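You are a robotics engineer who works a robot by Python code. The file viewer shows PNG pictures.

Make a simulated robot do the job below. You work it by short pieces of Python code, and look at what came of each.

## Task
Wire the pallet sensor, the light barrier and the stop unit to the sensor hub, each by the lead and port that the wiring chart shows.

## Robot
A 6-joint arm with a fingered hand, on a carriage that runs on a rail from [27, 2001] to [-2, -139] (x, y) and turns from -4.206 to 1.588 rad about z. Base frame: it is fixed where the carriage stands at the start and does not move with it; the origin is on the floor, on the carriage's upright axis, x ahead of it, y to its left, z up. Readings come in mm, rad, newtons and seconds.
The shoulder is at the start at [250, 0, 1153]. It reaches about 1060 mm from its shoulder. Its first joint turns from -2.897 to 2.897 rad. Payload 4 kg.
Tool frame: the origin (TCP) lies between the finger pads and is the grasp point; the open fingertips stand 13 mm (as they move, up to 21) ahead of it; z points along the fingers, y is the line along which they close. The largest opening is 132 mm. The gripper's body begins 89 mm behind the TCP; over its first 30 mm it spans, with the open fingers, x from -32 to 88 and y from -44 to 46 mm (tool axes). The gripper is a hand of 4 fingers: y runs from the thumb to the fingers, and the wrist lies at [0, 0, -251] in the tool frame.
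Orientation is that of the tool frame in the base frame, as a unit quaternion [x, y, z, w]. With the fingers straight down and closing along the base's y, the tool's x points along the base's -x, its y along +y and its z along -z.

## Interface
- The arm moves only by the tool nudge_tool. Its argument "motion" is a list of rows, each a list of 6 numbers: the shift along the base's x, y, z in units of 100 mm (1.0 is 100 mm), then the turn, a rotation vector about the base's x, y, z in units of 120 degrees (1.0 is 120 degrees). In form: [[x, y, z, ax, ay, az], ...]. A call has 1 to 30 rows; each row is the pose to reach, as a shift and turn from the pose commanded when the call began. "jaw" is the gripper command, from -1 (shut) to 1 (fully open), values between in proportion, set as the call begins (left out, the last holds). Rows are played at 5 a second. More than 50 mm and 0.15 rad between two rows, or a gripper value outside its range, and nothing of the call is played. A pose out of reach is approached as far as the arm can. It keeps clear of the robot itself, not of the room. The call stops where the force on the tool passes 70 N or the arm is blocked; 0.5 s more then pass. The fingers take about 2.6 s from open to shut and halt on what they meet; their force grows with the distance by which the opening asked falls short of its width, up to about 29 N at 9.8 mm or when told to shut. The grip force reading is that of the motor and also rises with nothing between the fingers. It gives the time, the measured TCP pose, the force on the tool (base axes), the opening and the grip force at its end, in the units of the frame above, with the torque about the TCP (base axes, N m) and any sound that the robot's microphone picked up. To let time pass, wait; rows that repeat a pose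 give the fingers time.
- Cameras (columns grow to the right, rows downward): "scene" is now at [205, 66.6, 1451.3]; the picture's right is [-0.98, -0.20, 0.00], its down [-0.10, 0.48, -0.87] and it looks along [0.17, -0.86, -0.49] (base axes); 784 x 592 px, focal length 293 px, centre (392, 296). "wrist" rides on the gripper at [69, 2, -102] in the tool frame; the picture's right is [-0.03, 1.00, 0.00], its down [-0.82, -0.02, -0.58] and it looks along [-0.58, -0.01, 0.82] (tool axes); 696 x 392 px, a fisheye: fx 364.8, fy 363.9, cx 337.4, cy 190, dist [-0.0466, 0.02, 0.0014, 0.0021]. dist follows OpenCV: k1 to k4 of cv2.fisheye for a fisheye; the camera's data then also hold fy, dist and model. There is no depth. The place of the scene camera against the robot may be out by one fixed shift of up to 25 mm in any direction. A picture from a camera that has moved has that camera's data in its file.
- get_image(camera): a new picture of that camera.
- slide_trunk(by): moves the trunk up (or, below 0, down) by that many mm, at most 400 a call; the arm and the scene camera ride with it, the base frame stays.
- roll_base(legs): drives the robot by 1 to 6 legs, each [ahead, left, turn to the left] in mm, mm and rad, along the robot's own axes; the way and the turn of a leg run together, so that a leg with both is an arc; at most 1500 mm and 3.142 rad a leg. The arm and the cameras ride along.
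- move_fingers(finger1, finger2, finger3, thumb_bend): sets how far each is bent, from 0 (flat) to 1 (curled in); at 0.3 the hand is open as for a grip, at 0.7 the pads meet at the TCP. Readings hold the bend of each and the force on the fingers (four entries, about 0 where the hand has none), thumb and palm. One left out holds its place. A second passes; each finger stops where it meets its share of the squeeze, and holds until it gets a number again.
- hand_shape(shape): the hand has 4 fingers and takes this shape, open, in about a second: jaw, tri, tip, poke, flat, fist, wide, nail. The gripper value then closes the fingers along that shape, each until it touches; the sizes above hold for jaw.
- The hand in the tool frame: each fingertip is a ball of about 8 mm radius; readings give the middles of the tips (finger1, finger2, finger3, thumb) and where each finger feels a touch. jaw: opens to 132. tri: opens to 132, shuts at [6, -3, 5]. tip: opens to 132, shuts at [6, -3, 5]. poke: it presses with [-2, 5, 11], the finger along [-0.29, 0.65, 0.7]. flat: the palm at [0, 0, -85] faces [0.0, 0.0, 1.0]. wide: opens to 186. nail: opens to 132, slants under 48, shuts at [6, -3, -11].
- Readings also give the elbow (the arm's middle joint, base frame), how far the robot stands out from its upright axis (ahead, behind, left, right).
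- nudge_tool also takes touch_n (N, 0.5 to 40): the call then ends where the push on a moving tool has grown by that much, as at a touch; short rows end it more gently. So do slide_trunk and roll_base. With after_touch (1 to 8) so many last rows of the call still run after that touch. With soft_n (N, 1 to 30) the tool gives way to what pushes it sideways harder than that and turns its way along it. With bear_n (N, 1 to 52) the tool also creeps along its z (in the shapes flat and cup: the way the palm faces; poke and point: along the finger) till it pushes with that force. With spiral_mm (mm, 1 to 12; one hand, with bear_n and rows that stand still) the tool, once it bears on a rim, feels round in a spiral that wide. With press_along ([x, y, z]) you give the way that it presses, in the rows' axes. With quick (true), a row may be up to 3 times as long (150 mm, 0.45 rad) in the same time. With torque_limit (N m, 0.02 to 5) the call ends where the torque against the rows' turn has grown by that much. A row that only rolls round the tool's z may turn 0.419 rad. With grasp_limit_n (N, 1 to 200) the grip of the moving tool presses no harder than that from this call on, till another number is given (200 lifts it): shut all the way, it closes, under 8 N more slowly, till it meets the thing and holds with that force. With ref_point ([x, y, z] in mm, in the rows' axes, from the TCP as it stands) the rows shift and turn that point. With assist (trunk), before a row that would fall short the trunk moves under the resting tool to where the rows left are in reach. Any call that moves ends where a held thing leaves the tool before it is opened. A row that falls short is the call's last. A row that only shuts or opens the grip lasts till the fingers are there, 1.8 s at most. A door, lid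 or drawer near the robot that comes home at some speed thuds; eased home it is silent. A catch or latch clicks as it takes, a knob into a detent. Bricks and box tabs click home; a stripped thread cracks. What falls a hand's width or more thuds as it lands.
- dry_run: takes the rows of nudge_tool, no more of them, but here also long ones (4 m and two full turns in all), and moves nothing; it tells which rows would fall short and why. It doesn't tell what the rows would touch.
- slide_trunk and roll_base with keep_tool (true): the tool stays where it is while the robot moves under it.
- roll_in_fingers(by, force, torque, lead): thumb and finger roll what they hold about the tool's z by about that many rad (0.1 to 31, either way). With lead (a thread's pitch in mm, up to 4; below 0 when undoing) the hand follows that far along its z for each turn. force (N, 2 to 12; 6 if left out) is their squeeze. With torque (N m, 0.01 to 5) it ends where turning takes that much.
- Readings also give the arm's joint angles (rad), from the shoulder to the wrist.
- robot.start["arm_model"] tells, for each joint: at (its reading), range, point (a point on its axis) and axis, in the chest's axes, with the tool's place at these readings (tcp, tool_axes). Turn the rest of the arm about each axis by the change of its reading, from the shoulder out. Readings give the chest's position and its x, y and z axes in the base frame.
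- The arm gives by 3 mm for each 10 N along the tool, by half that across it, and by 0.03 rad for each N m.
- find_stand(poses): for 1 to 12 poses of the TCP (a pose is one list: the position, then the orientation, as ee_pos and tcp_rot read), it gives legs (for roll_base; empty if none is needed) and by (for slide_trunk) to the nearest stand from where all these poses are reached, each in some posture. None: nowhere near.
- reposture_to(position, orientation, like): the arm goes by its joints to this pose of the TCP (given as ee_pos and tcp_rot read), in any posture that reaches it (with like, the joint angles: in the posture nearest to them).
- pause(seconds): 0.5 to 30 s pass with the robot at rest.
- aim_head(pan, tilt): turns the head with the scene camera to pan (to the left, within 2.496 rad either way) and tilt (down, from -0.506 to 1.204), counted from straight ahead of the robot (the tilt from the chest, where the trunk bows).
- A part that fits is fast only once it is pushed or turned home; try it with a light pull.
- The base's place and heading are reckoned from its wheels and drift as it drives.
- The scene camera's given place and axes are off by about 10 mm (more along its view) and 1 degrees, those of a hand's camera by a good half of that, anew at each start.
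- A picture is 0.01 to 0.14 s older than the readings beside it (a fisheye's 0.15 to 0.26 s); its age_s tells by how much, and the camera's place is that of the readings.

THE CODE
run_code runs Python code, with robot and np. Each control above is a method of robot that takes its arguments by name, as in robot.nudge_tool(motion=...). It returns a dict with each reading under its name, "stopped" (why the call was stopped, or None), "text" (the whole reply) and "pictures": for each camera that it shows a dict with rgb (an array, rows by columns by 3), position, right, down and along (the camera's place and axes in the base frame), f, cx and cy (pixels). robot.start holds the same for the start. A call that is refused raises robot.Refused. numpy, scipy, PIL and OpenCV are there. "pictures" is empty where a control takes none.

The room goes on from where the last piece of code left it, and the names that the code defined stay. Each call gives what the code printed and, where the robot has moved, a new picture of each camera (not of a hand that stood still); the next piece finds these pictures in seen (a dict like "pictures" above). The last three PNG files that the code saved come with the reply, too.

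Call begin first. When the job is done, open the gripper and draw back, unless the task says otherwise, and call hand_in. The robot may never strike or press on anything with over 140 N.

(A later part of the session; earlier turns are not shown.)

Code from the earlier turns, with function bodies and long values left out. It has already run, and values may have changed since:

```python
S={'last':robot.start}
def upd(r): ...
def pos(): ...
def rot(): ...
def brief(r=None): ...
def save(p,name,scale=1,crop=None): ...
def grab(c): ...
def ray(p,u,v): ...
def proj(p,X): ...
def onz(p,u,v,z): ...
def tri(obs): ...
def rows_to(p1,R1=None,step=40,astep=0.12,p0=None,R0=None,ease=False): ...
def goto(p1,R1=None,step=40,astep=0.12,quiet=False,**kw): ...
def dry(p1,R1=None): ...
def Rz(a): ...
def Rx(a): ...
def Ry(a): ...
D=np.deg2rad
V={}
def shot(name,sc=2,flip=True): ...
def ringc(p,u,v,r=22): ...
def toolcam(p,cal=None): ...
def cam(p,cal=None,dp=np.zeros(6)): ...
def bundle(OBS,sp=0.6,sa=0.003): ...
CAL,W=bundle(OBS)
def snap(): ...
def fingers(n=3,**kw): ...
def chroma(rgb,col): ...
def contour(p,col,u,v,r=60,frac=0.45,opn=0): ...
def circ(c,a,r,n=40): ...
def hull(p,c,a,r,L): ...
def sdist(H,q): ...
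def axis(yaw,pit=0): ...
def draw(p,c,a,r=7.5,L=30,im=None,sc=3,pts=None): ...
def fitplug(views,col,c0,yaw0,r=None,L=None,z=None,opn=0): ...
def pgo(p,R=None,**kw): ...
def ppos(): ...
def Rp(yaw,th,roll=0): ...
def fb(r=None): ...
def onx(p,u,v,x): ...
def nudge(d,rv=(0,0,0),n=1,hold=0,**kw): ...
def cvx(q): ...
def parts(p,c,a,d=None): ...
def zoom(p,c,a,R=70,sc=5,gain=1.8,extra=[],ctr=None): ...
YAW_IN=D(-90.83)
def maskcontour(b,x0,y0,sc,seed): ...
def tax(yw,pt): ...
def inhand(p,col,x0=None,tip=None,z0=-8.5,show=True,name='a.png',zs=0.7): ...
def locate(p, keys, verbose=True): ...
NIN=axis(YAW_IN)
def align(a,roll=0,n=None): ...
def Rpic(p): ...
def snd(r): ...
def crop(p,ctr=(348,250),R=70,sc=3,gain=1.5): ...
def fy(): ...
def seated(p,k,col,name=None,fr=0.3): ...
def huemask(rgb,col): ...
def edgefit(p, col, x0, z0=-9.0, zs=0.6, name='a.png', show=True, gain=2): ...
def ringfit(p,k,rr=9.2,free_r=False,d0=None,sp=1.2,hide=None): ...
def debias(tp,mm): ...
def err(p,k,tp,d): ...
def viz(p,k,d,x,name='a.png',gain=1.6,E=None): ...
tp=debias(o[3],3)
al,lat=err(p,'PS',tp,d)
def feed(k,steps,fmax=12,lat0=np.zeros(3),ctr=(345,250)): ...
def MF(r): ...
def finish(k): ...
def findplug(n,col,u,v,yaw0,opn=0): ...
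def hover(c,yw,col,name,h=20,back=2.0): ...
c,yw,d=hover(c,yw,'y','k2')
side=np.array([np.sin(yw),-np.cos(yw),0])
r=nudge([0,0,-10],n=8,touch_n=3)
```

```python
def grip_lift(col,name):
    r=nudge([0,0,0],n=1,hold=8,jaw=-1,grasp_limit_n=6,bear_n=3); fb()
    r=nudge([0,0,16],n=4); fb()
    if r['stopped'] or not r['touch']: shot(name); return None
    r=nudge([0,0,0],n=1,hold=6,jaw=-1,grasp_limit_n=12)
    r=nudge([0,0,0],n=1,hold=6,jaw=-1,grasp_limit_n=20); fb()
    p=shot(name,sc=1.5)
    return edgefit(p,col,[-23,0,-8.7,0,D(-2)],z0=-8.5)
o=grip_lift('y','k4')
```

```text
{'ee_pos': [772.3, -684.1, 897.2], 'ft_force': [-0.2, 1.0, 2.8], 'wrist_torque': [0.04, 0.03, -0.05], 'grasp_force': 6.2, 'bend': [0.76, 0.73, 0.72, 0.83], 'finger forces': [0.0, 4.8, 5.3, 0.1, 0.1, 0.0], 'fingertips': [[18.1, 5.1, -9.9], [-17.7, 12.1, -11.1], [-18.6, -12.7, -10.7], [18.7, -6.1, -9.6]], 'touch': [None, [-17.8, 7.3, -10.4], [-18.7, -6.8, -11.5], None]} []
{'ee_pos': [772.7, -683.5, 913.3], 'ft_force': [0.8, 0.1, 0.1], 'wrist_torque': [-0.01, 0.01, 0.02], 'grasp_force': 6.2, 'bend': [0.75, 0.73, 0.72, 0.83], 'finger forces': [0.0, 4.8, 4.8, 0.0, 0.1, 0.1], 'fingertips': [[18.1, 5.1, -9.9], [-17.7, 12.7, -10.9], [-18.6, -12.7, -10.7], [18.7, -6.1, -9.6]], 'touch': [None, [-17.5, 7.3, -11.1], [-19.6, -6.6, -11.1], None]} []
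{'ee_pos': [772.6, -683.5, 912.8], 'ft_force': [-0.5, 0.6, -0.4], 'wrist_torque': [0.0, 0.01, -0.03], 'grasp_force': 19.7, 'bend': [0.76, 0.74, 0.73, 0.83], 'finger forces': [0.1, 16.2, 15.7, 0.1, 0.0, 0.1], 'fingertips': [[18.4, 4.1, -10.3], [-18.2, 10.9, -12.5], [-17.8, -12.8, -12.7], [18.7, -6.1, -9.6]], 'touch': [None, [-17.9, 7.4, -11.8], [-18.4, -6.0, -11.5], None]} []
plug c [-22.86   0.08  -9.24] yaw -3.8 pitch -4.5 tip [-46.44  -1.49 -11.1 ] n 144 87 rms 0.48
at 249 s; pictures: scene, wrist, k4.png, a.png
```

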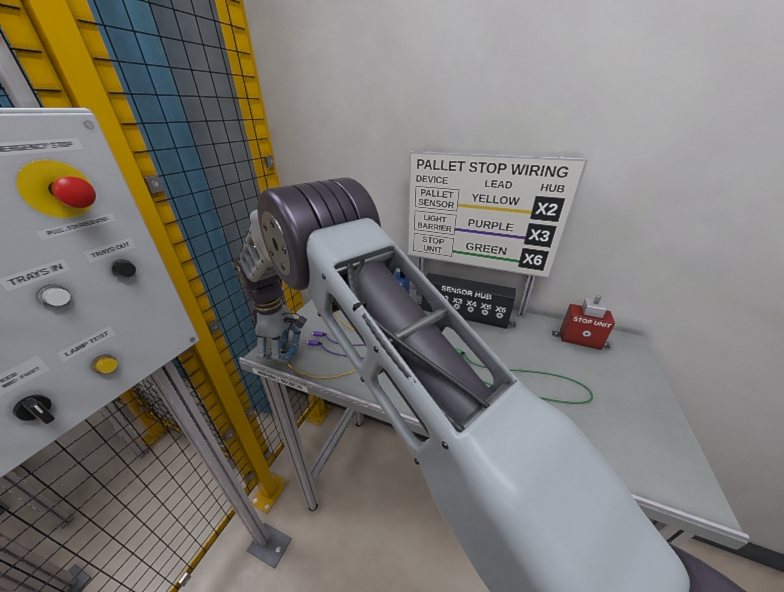

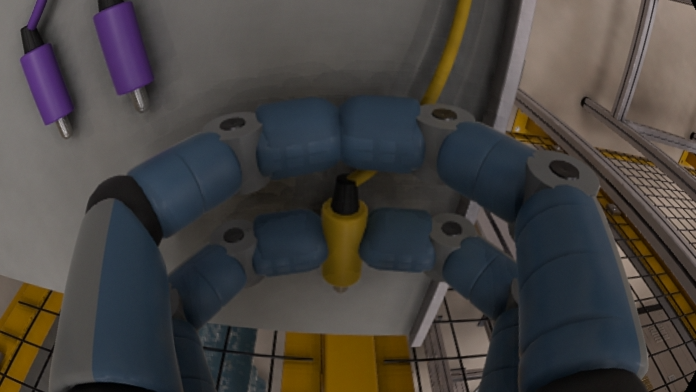

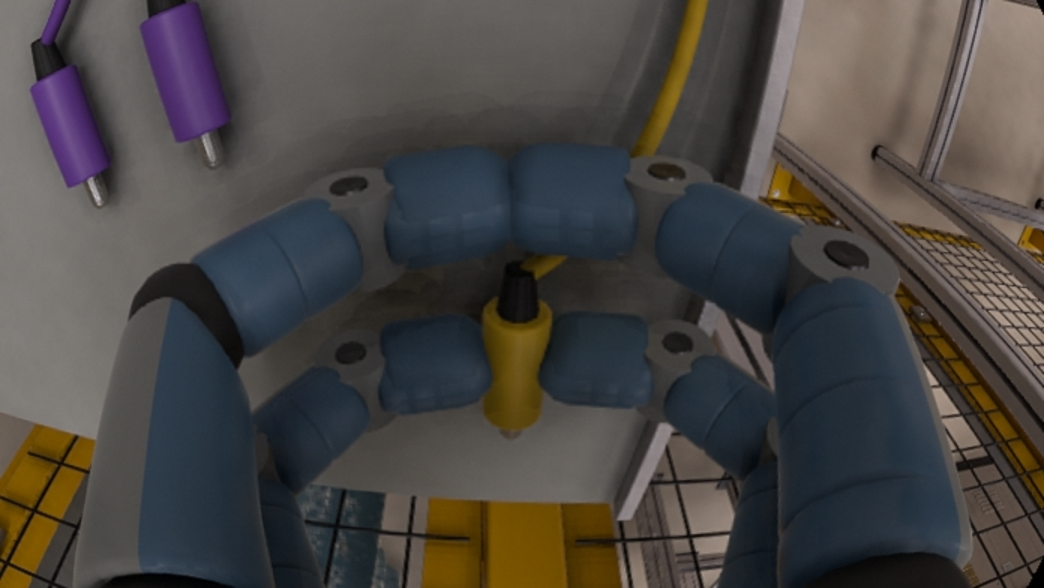

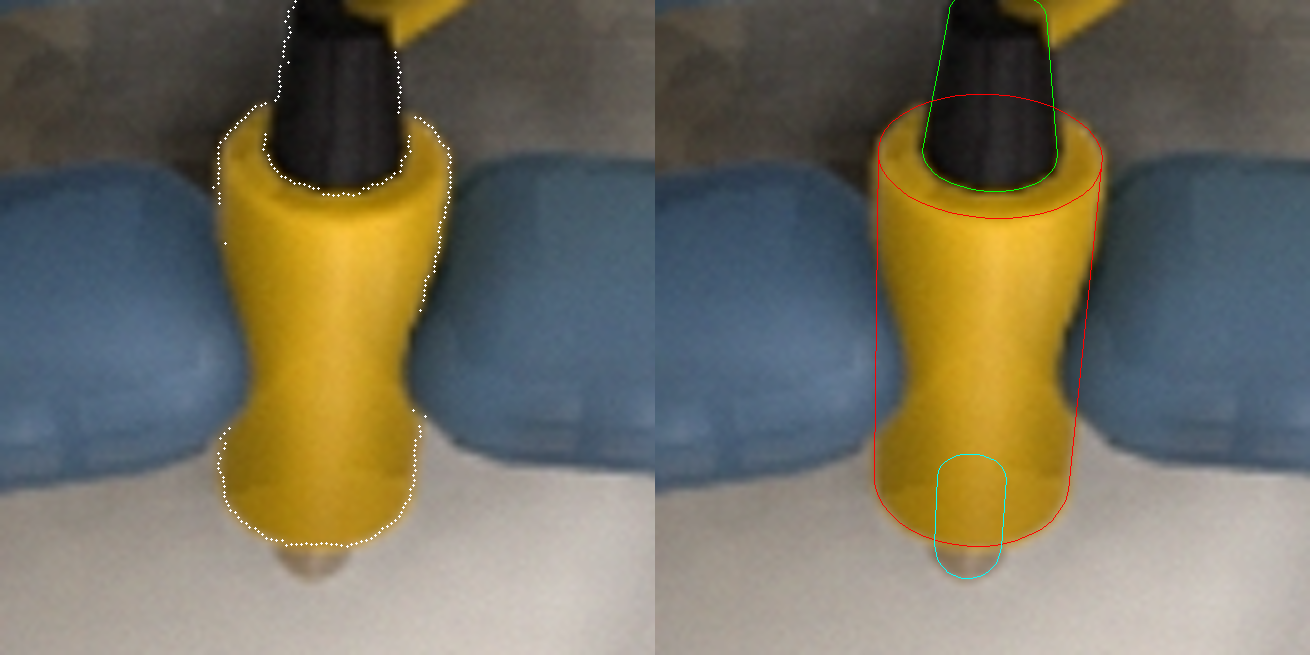

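```python
def tz():
    v=[]
    for i in range(3):
        r=upd(robot.pause(seconds=0.5)); t=r['touch']
        if t and t[1] and t[2]: v.append((t[1][2]+t[2][2])/2)
    return float(np.mean(v))
pgo([780,-700,1000],Rp(D(0),0),step=15,quiet=True)
pgo([600,-820,1020],Rp(D(-45),0),step=20,astep=0.08,quiet=True)
pgo([429,-960,955],Rp(YAW_IN,0),step=20,astep=0.08); fb()
z0=tz(); print('touch z',z0)
p=shot('m1',sc=1.5)
o=edgefit(p,'y',o[0],z0=z0,zs=0.3); xh=o[0]; tp=o[3]
d,E=ringfit(p,'X2',rr=9.05); print(err(p,'X2',tp,d))
```

```text
{'stopped': None, 'clock': 255.7, 'ee_pos': [431.1, -941.6, 943.6], 'tcp_rot': [0.715, 0.699, 0.003, -0.004], 'ft_force': [-0.3, 0.6, -0.6], 'wrist_torque': [0.05, -0.03, 0.0], 'finger_gap': 0.1, 'grasp_force': 20.1}
{'ee_pos': [431.1, -941.6, 943.6], 'ft_force': [-0.3, 0.6, -0.6], 'wrist_torque': [0.05, -0.03, 0.0], 'grasp_force': 20.1, 'bend': [0.76, 0.74, 0.73, 0.83], 'finger forces': [0.0, 16.1, 15.6, 0.0, 0.1, 0.0], 'fingertips': [[18.1, 6.2, -8.7], [-18.2, 10.9, -12.5], [-17.8, -12.8, -12.7], [18.7, -6.1, -9.6]], 'touch': [None, [-18.1, 6.7, -11.9], [-19.0, -7.3, -10.8], None]} []
touch z -11.433333333333332
plug c [-20.79  -0.   -11.56] yaw -3.6 pitch -3.3 tip [-44.41  -1.48 -12.92] n 115 96 rms 0.46
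X2 ring shift [0.93 0.41 0.11] r 9.06 n 90
(np.float64(-38.37383274304651), array([-1.552,  0.022,  9.693]))
at 258 s; pictures: scene, wrist, m1.png, a.png
```

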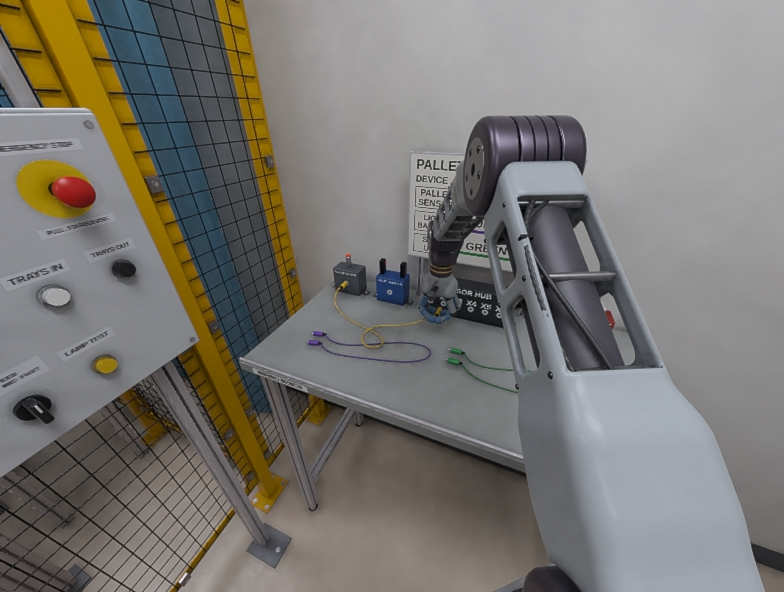

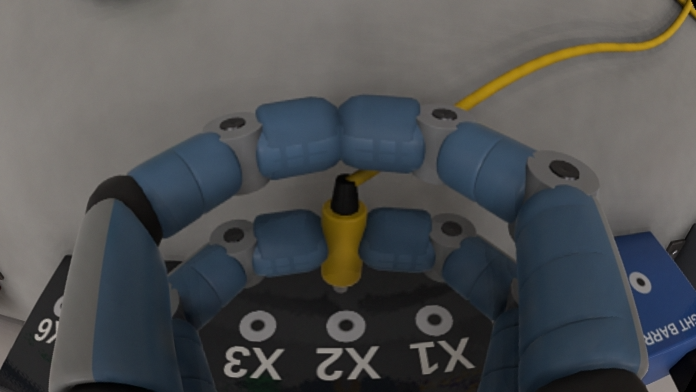

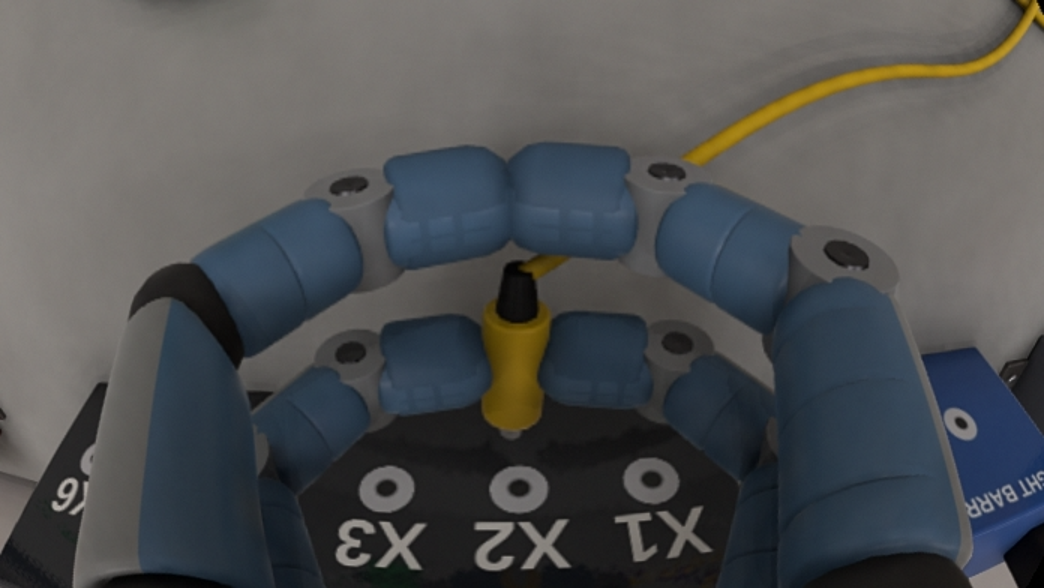

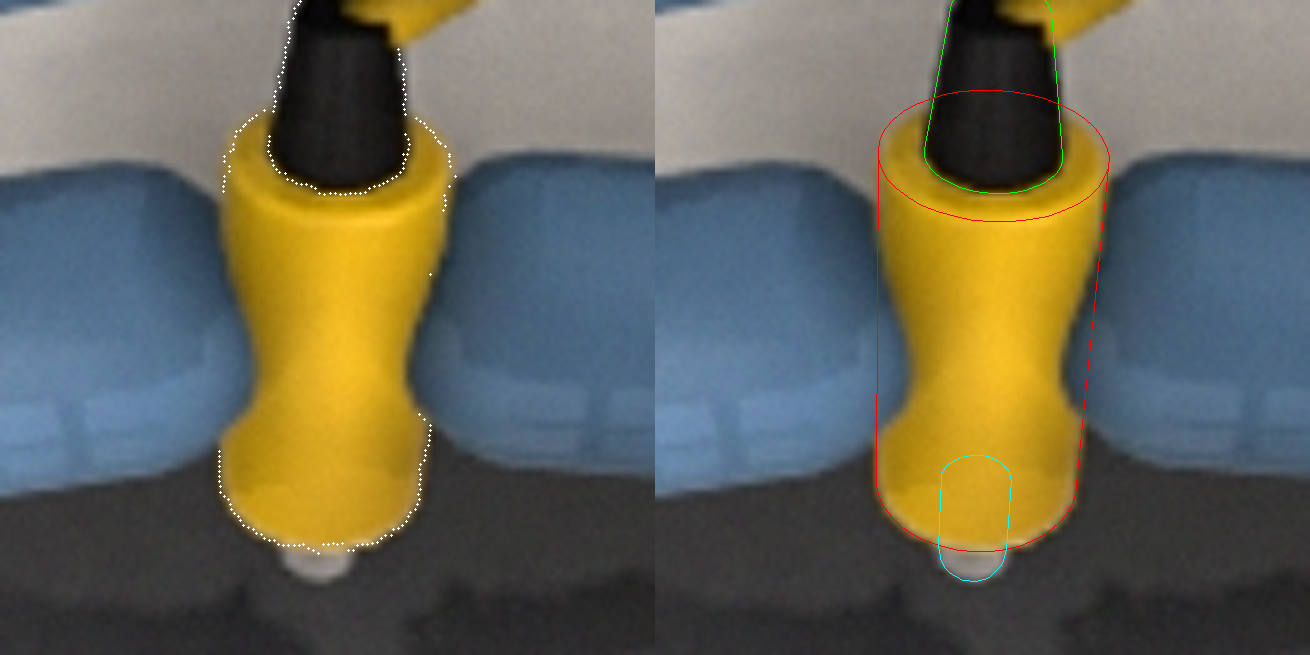

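```python
def approach(k,col,name,roll=0,pitch=None,last=5):
    global xh,tp,d,lat,al
    ah=tax(xh[3],max(xh[4],D(-2)) if pitch is None else D(pitch)); Ri=align(ah,roll=roll)
    goto(W[k]+d-NIN*16-Ri.apply(tp),Ri,step=8,astep=0.06,touch_n=4,quiet=True)
    for i,tg in enumerate((last+1,None)):
        p=shot(name+str(i),sc=1.5)
        o=edgefit(p,col,xh,z0=z0,zs=0.3,show=False); xh=o[0]; tp=o[3]
        d,E=ringfit(p,k,rr=9.05); al,lat=err(p,k,tp,d); print('along',round(al,1),'lat',lat,'axis',Rpic(p).apply(o[2]))
        if tg: nudge(-lat+NIN*(-al-tg),n=4,touch_n=3)
    viz(p,k,d,xh,E=E); print(S['last']['ft_force'])
approach('X2','y','m2')
```

```text
plug c [-20.77  -0.01 -11.58] yaw -3.6 pitch -3.2 tip [-44.39  -1.5  -12.91] n 120 95 rms 0.42
X2 ring shift [ 1.11  0.29 -0.08] r 9.05 n 90
along -16.7 lat [-1.075  0.016  0.551] axis [-0.02  -1.     0.022]
plug c [-20.74  -0.02 -11.54] yaw -3.6 pitch -2.9 tip [-44.36  -1.5  -12.73] n 120 95 rms 0.42
X2 ring shift [0.68 0.11 0.18] r 9.05 n 72
along -5.7 lat [ 0.078 -0.001  0.088] axis [-0.02  -1.     0.018]
[0.7, 0.5, 0.1]
at 261 s; pictures: scene, wrist, m20.png, m21.png, a.png
```

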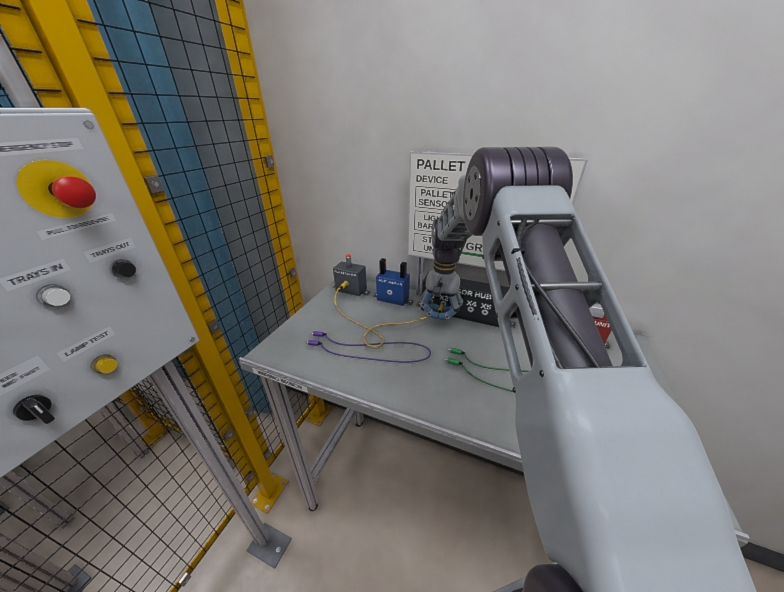

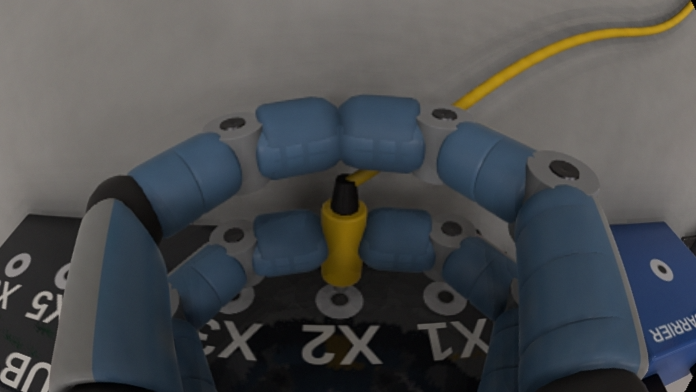

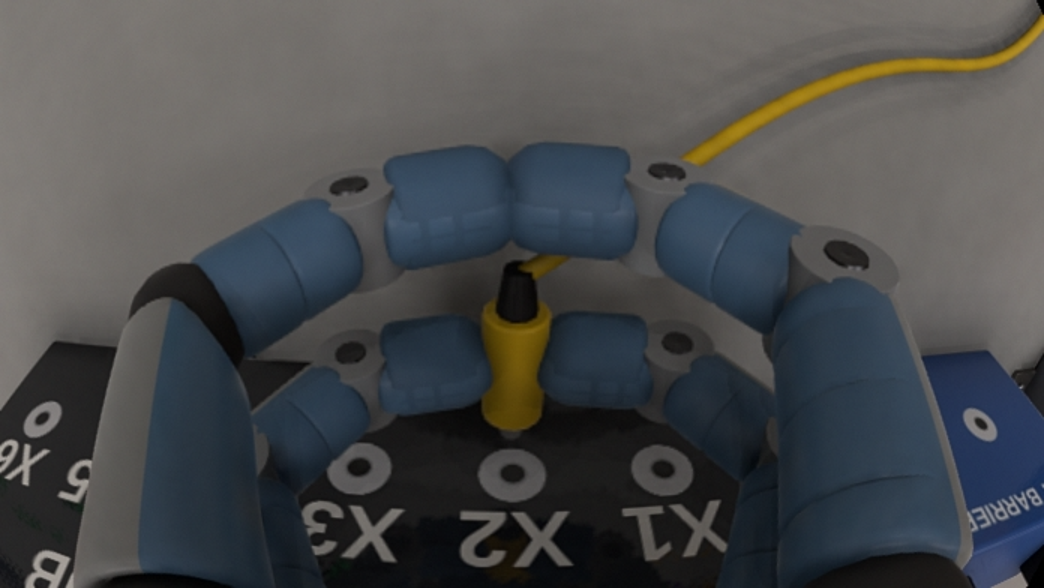

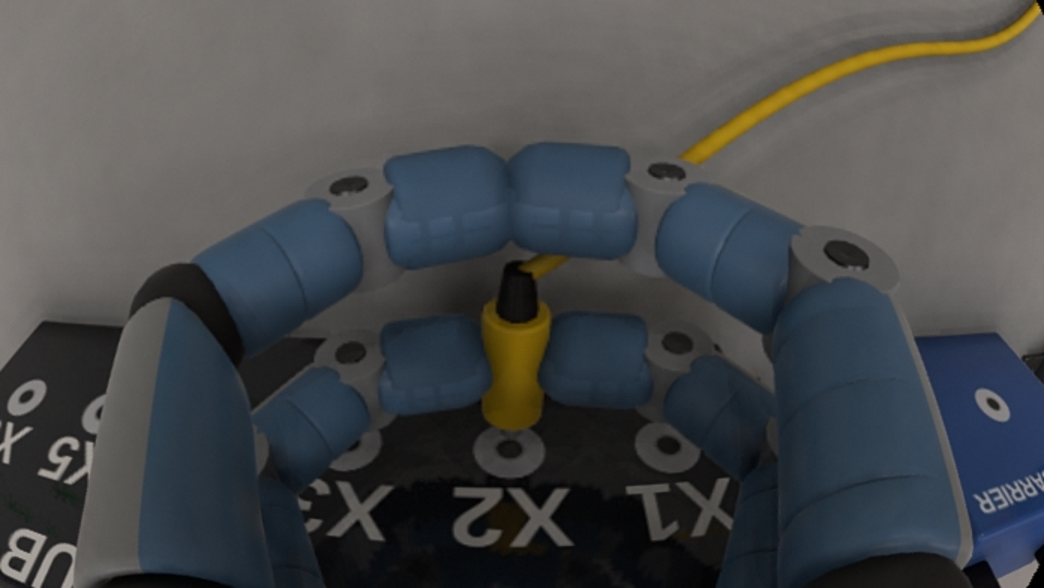

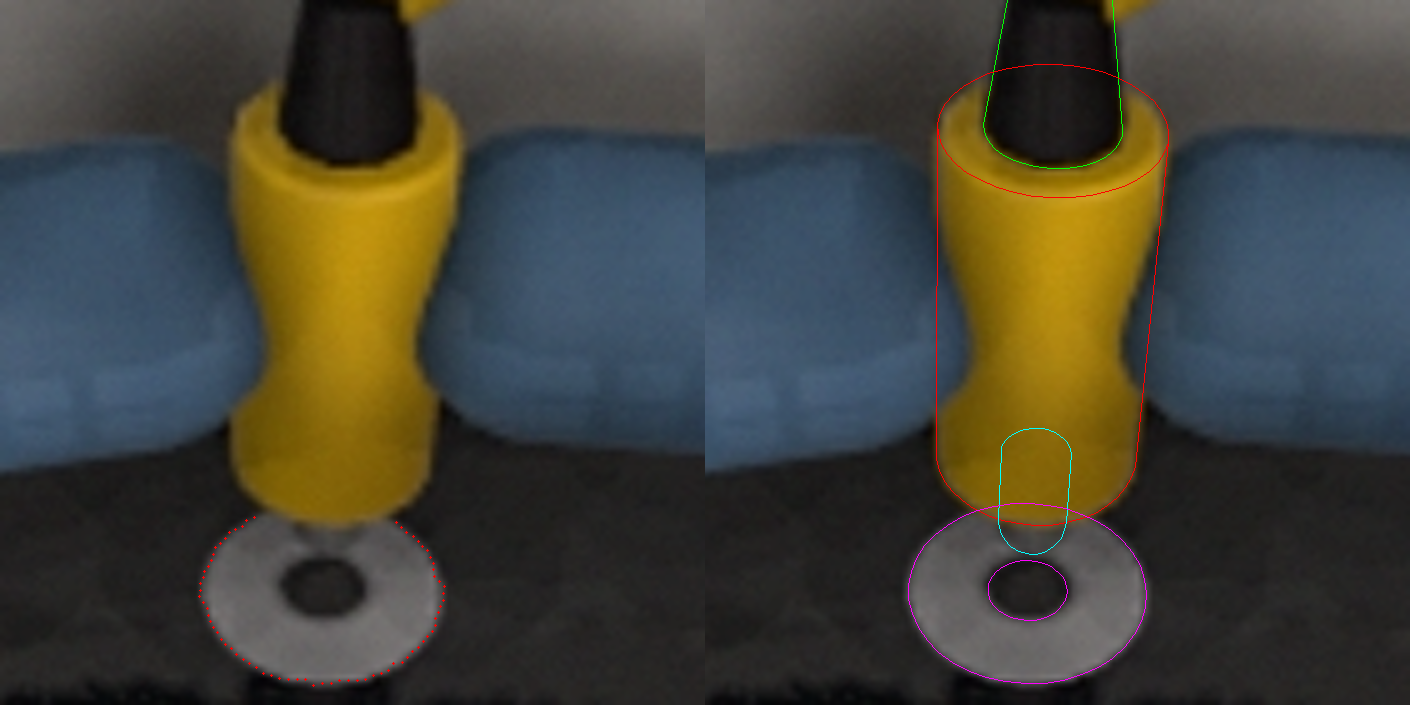

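```python
r=feed('X2',(5,3,3,3,3,3,3),lat0=-lat,fmax=14); fb()
```

```text
0.5 ['mean force: [0.23, -0.16, -0.12]']
2.2 ['mean force: [0.33, 1.61, -0.54]']
3.5 ['mean force: [-0.05, 4.67, -0.57]']
5.8 ['mean force: [-0.52, 8.02, -0.01]']
7.9 ['mean force: [-0.65, 11.78, -0.01]']
11.5 ['mean force: [0.52, 11.04, 1.46]', 'heard: snap']
{'ee_pos': [429.6, -991.7, 934.8], 'ft_force': [-0.9, 10.4, 1.5], 'wrist_torque': [-0.12, 0.02, 0.02], 'grasp_force': 20.2, 'bend': [0.76, 0.74, 0.73, 0.83], 'finger forces': [0.0, 16.4, 16.5, 0.0, 0.0, 0.0], 'fingertips': [[18.1, 6.2, -8.7], [-18.2, 10.9, -12.5], [-17.8, -12.8, -12.7], [18.7, -6.1, -9.6]], 'touch': [None, [-17.8, 6.0, -12.2], [-19.0, -6.8, -10.6], None]} ['heard: snap']
at 268 s; pictures: scene, wrist, a.png
```

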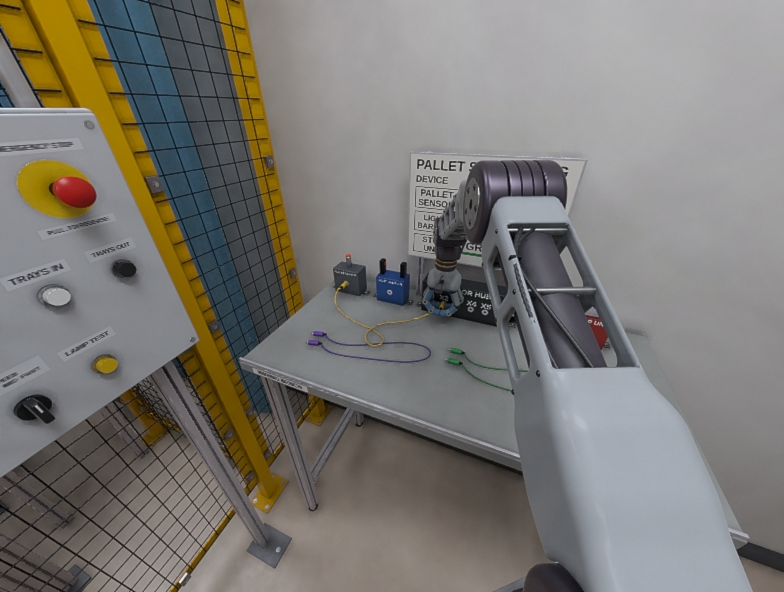

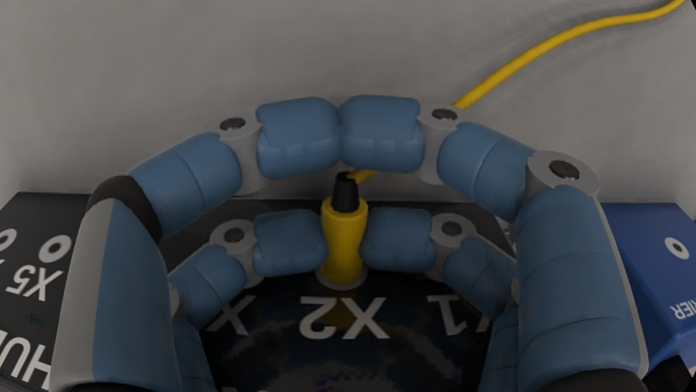

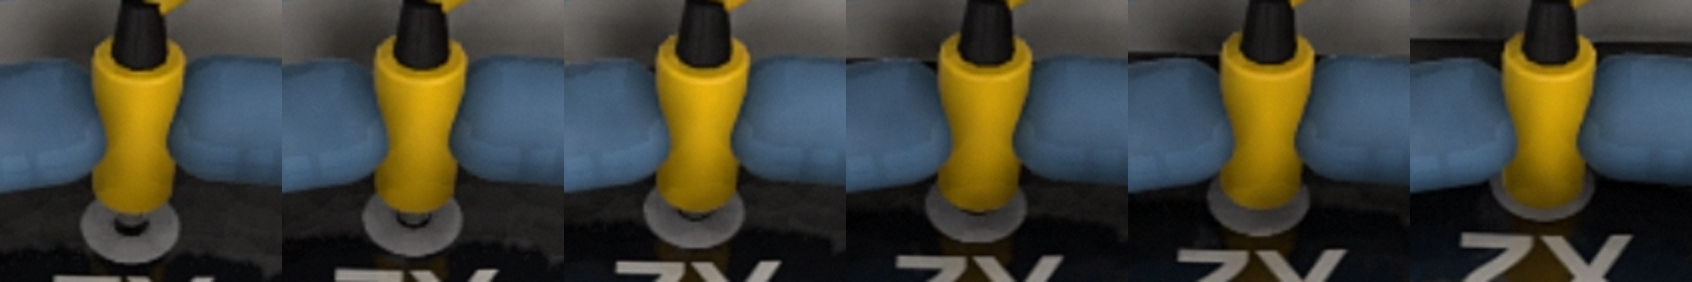

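```python
finish('X2')
def release(name,jaw=-0.68):
    r=nudge([0,0,0],n=1,hold=5,jaw=jaw); print(r['finger_gap'],snd(r))
    r=nudge(rot().apply([0,0,-22])-NIN*4,n=5,touch_n=4); print(r['ft_force'],snd(r))
    if r['stopped']: return shot(name,sc=1.5)
    r=nudge(rot().apply([0,0,-35])-NIN*35,n=4); print(r['ft_force'],snd(r))
    return shot(name,sc=1.5)
release('m3')
pgo([580,-830,1070],Rp(D(-45),0),step=35,quiet=True); shot('n0',sc=1.5)
pgo([715,-785,985],Rp(D(12),0),step=35,quiet=True); shot('n1')
```

```text
home [ 0.25 13.96  1.69] 11.7 []
pull [-0.27 -2.14 -0.89] 10.9 []
rest [-0.43 -0.99 -0.46] 11.1 []
21.5 ['mean force: [-0.09, -0.11, -0.06]']
[-0.2, -0.5, 0.0] []
[-0.2, 0.0, -0.9] []
at 282 s; pictures: scene, wrist, m3.png, n0.png, n1.png
```

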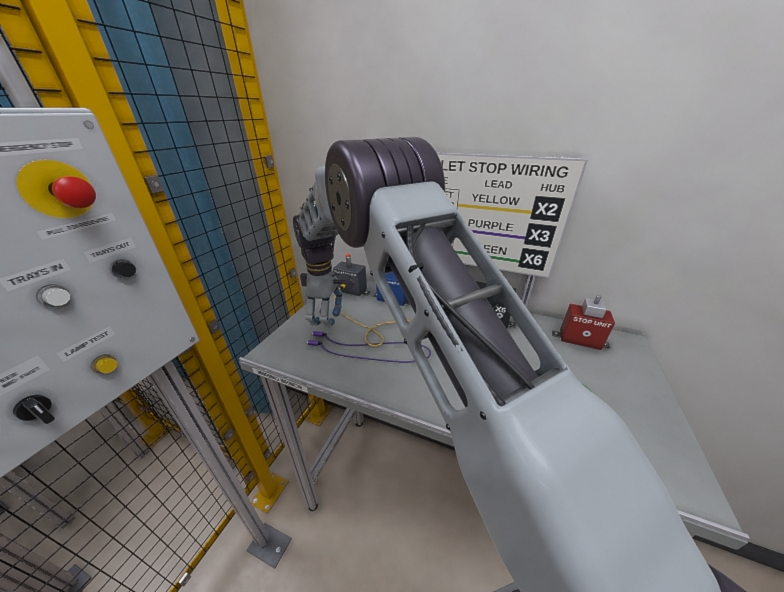

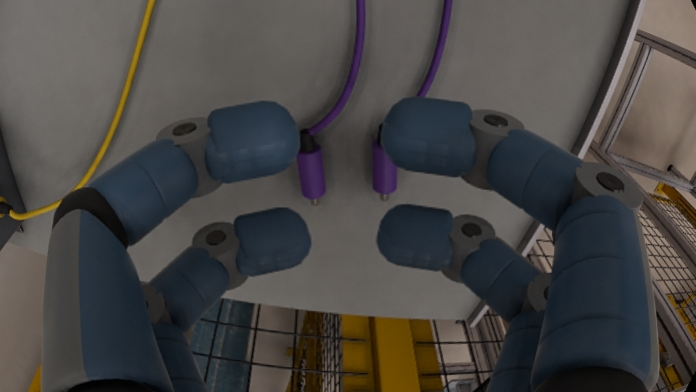

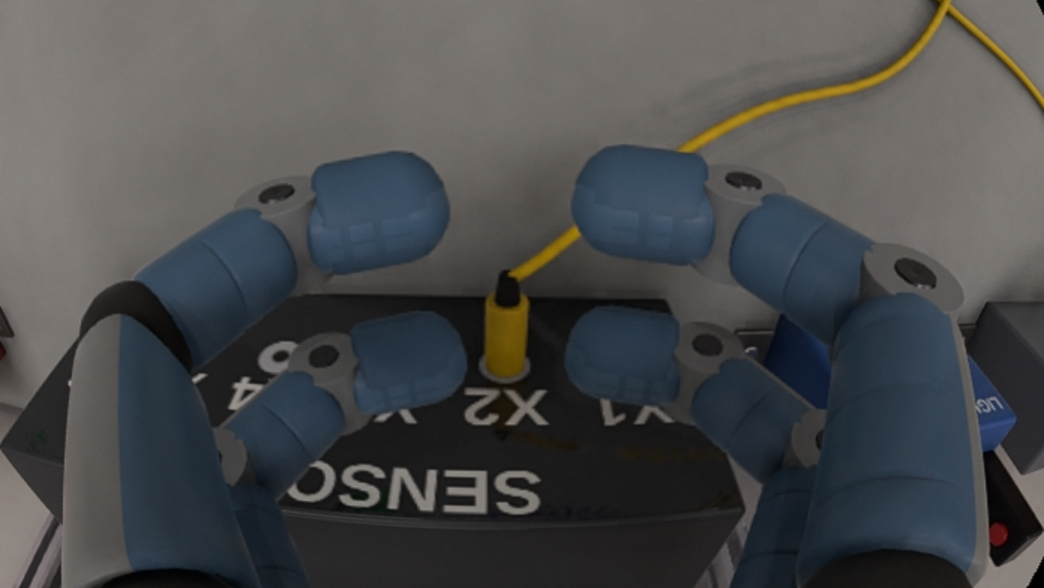

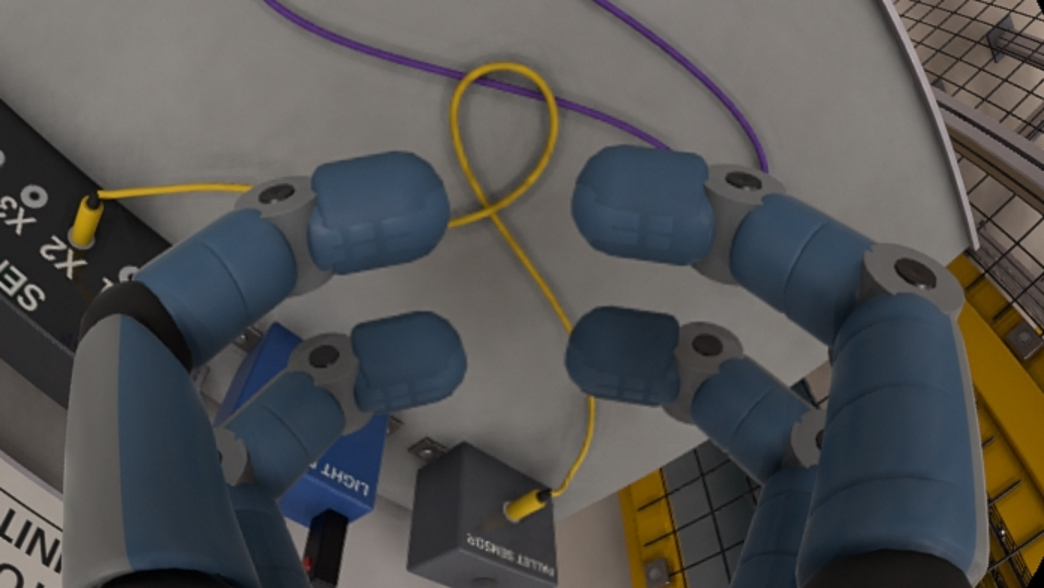

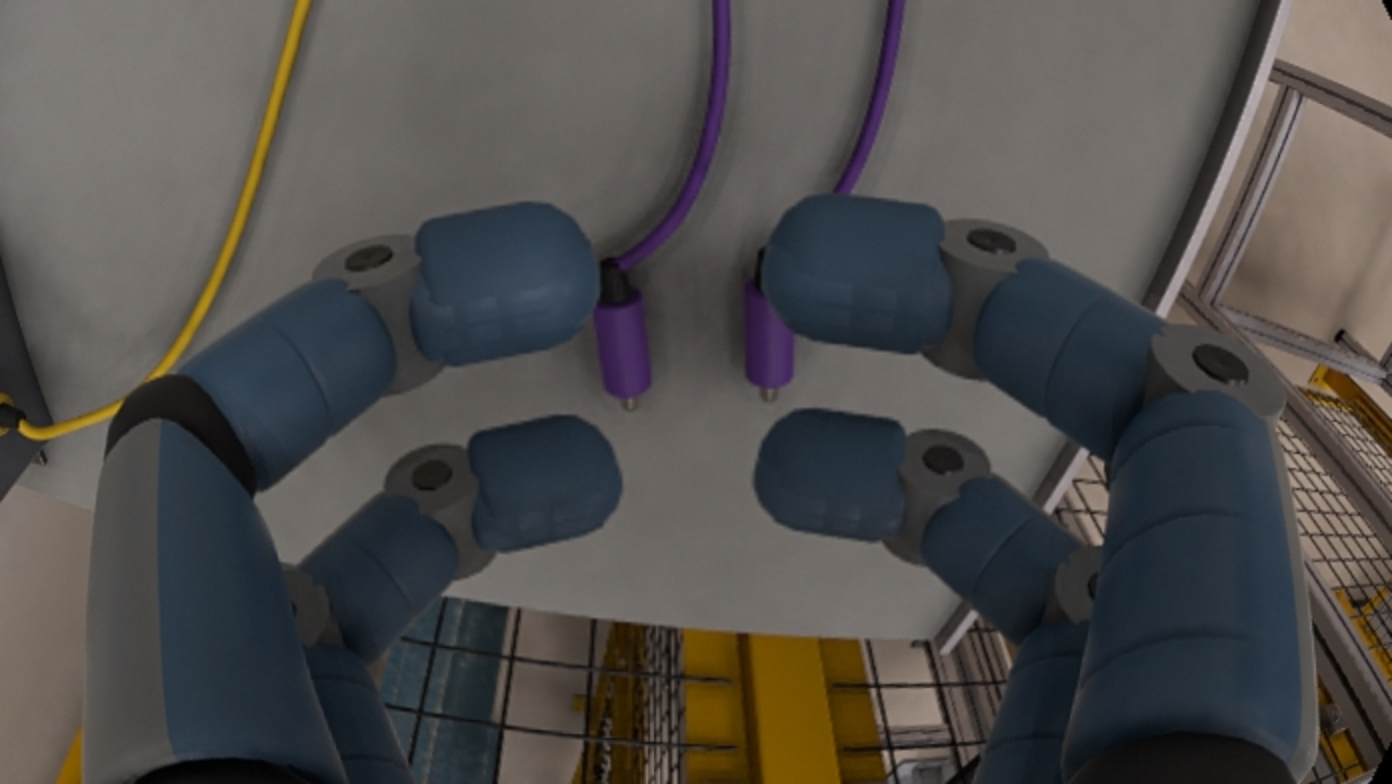

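```python
c,yw=findplug('n1','p',311,174,D(14))
c,yw,d=hover(c,yw,'p','n2',back=4)
def separate(c,yw,d,dist):
    r=nudge([d[0],d[1],916.8-ppos()[2]],n=6,touch_n=3); fb(); print(ppos())
    side=np.array([np.sin(yw),-np.cos(yw),0])
    r=nudge(side*9,n=4,touch_n=4)
    r=nudge(side*(dist-9)+[0,0,-2],n=6,touch_n=4); fb()
    r=nudge(-side*3+[0,0,14],n=2)
separate(c,yw,d,23)
p=shot('n3')
```

```text
p [ 746.8 -792.5  908.3] yaw 14.4 r 6.6 L 28 med 0.17
p [ 741.4 -793.9  908.3] yaw 14.2 r 6.6 L 28 med 0.38
offset [ -5.213  -0.907 -19.046]
{'ee_pos': [721.3, -800.2, 907.2], 'ft_force': [0.8, 0.3, 0.7], 'wrist_torque': [-0.04, 0.0, 0.03], 'grasp_force': 0.1, 'bend': [0.7, 0.7, 0.69, 0.53], 'finger forces': [0.0, 0.0, 0.1, 0.0, 0.0, 0.0], 'fingertips': [[17.9, 18.1, -11.5], [-18.4, 18.4, -10.1], [-18.7, -18.1, -10.8], [18.0, -19.9, -10.9]], 'touch': None} []
[ 739.024 -795.547  917.65 ]
{'ee_pos': [727.0, -822.1, 904.4], 'ft_force': [-0.2, -0.2, -0.3], 'wrist_torque': [0.0, -0.02, 0.01], 'grasp_force': 0.0, 'bend': [0.7, 0.7, 0.69, 0.53], 'finger forces': [0.0, 0.2, 0.1, 0.0, 0.0, 0.1], 'fingertips': [[17.9, 18.1, -11.5], [-18.4, 18.4, -10.1], [-18.7, -18.1, -10.8], [18.0, -19.9, -10.9]], 'touch': None} []
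at 289 s; pictures: scene, wrist, n2.png, n3.png
```

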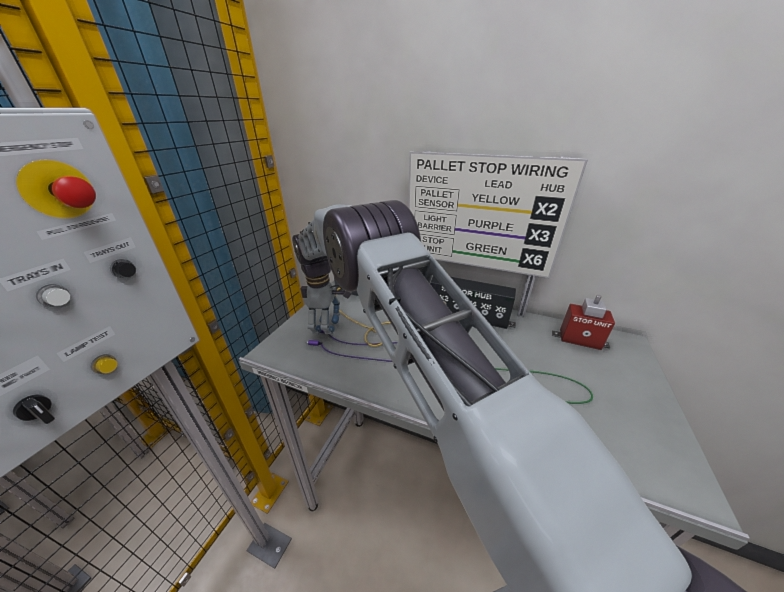

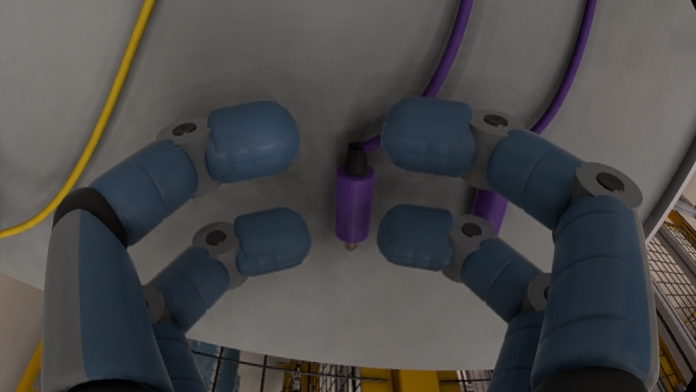

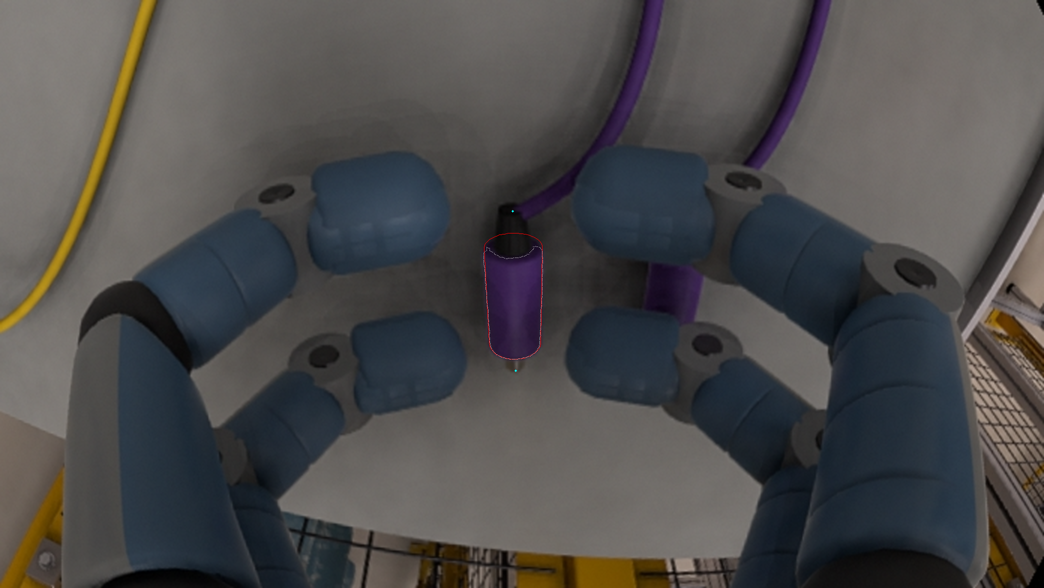

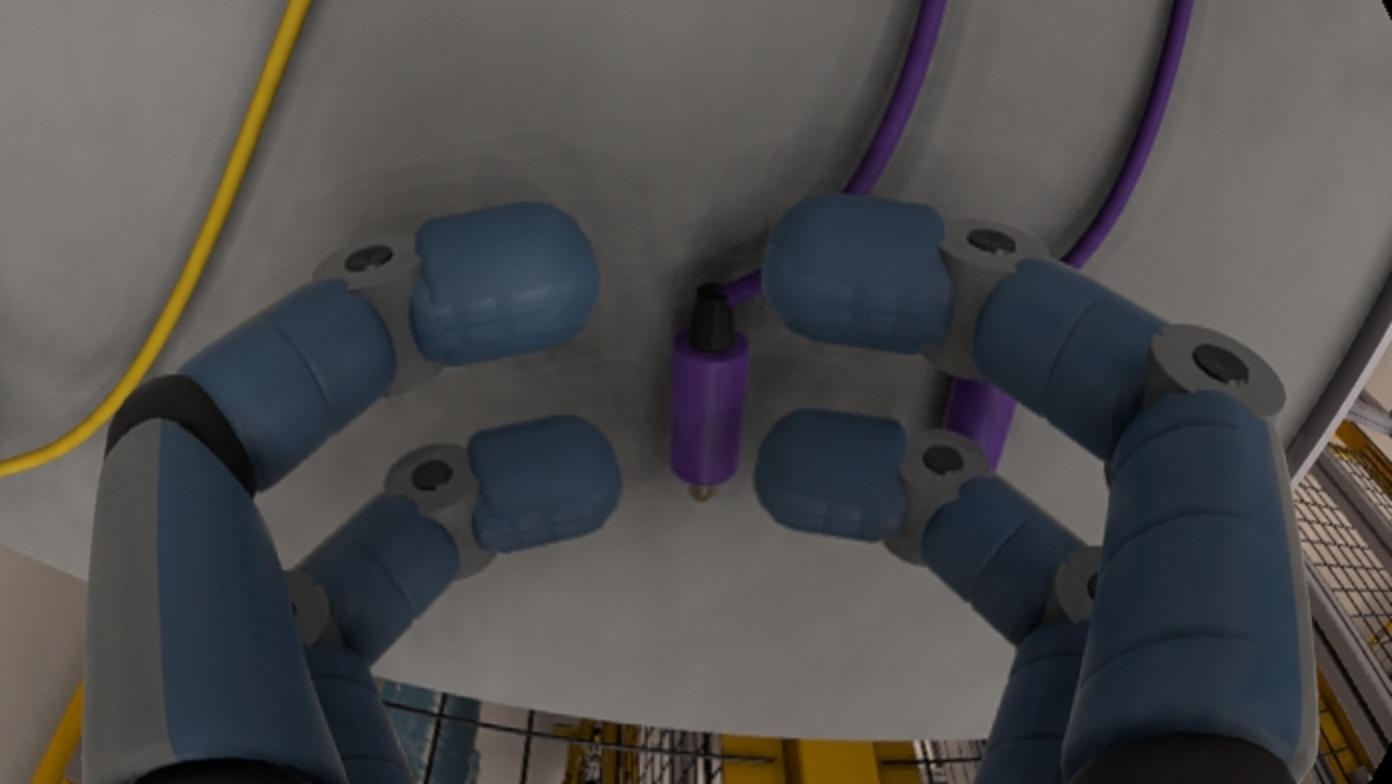

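```python
def descend(c,yw,back=3.5,side_off=0.0):
    side=np.array([np.sin(yw),-np.cos(yw),0])
    d=c-back*axis(yw)+side*side_off-ppos(); print('offset',d)
    r=nudge([d[0],d[1],919-ppos()[2]],n=3)
    r=nudge([0,0,-14],n=10,touch_n=3); fb(); print(ppos())
    return r
c,yw=findplug('n3','p',354,205,D(12),opn=14)
r=descend(c,yw,side_off=1.5); p=shot('n4',sc=1.5)
if pos()[2]<901.5: o=grip_lift('p','n5')
```

```text
p [ 743.9 -810.3  908.3] yaw 11.4 r 6.6 L 28 med 0.18
offset [ -1.908   2.806 -21.046]
{'ee_pos': [724.8, -817.1, 900.3], 'ft_force': [-1.4, 0.3, 1.6], 'wrist_torque': [0.06, 0.0, -0.02], 'grasp_force': 0.1, 'bend': [0.69, 0.7, 0.69, 0.53], 'finger forces': [0.1, 0.0, 0.0, 0.1, 0.1, 0.1], 'fingertips': [[17.8, 19.3, -11.6], [-18.4, 18.4, -10.1], [-18.7, -18.1, -10.8], [18.0, -19.9, -10.9]], 'touch': None} ["stopped in row 9: the force on the tool changed by as much as was asked; the commanded pose now lies on the row's line, as far along as the tool got"]
[ 742.524 -812.447  910.75 ]
{'ee_pos': [723.9, -816.7, 899.8], 'ft_force': [-0.9, 1.5, 4.5], 'wrist_torque': [0.02, 0.05, -0.02], 'grasp_force': 6.2, 'bend': [0.75, 0.73, 0.72, 0.83], 'finger forces': [0.0, 4.1, 5.6, 0.0, 0.0, 0.1], 'fingertips': [[18.2, 6.9, -9.9], [-18.1, 12.0, -10.2], [-18.1, -14.1, -10.9], [17.9, -5.4, -11.3]], 'touch': [None, [-19.9, 5.8, -8.7], [-16.6, -8.3, -8.8], None]} []
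{'ee_pos': [724.0, -817.1, 914.1], 'ft_force': [-0.4, 0.2, 0.4], 'wrist_torque': [-0.02, -0.01, 0.0], 'grasp_force': 6.3, 'bend': [0.75, 0.73, 0.72, 0.83], 'finger forces': [0.0, 4.5, 4.5, 0.1, 0.1, 0.0], 'fingertips': [[17.4, 5.7, -9.8], [-18.1, 12.0, -10.2], [-17.8, -12.9, -11.4], [18.2, -4.6, -10.2]], 'touch': [None, [-20.0, 6.5, -9.4], [-16.9, -7.0, -7.9], None]} []
{'ee_pos': [724.1, -817.1, 913.7], 'ft_force': [0.7, 0.9, -0.9], 'wrist_torque': [0.04, -0.03, -0.02], 'grasp_force': 19.9, 'bend': [0.75, 0.74, 0.73, 0.84], 'finger forces': [0.1, 16.2, 15.7, 0.0, 0.0, 0.0], 'fingertips': [[17.4, 5.7, -9.8], [-18.0, 11.7, -11.9], [-18.1, -12.2, -12.0], [17.3, -5.3, -11.2]], 'touch': [None, [-18.3, 6.7, -8.7], [-18.6, -6.9, -9.3], None]} []
plug c [-25.15   0.33  -8.5 ] yaw 4.8 pitch -0.9 tip [-48.76   2.31  -8.88] n 100 84 rms 0.4
at 301 s; pictures: scene, wrist, n4.png, n5.png, a.png
```

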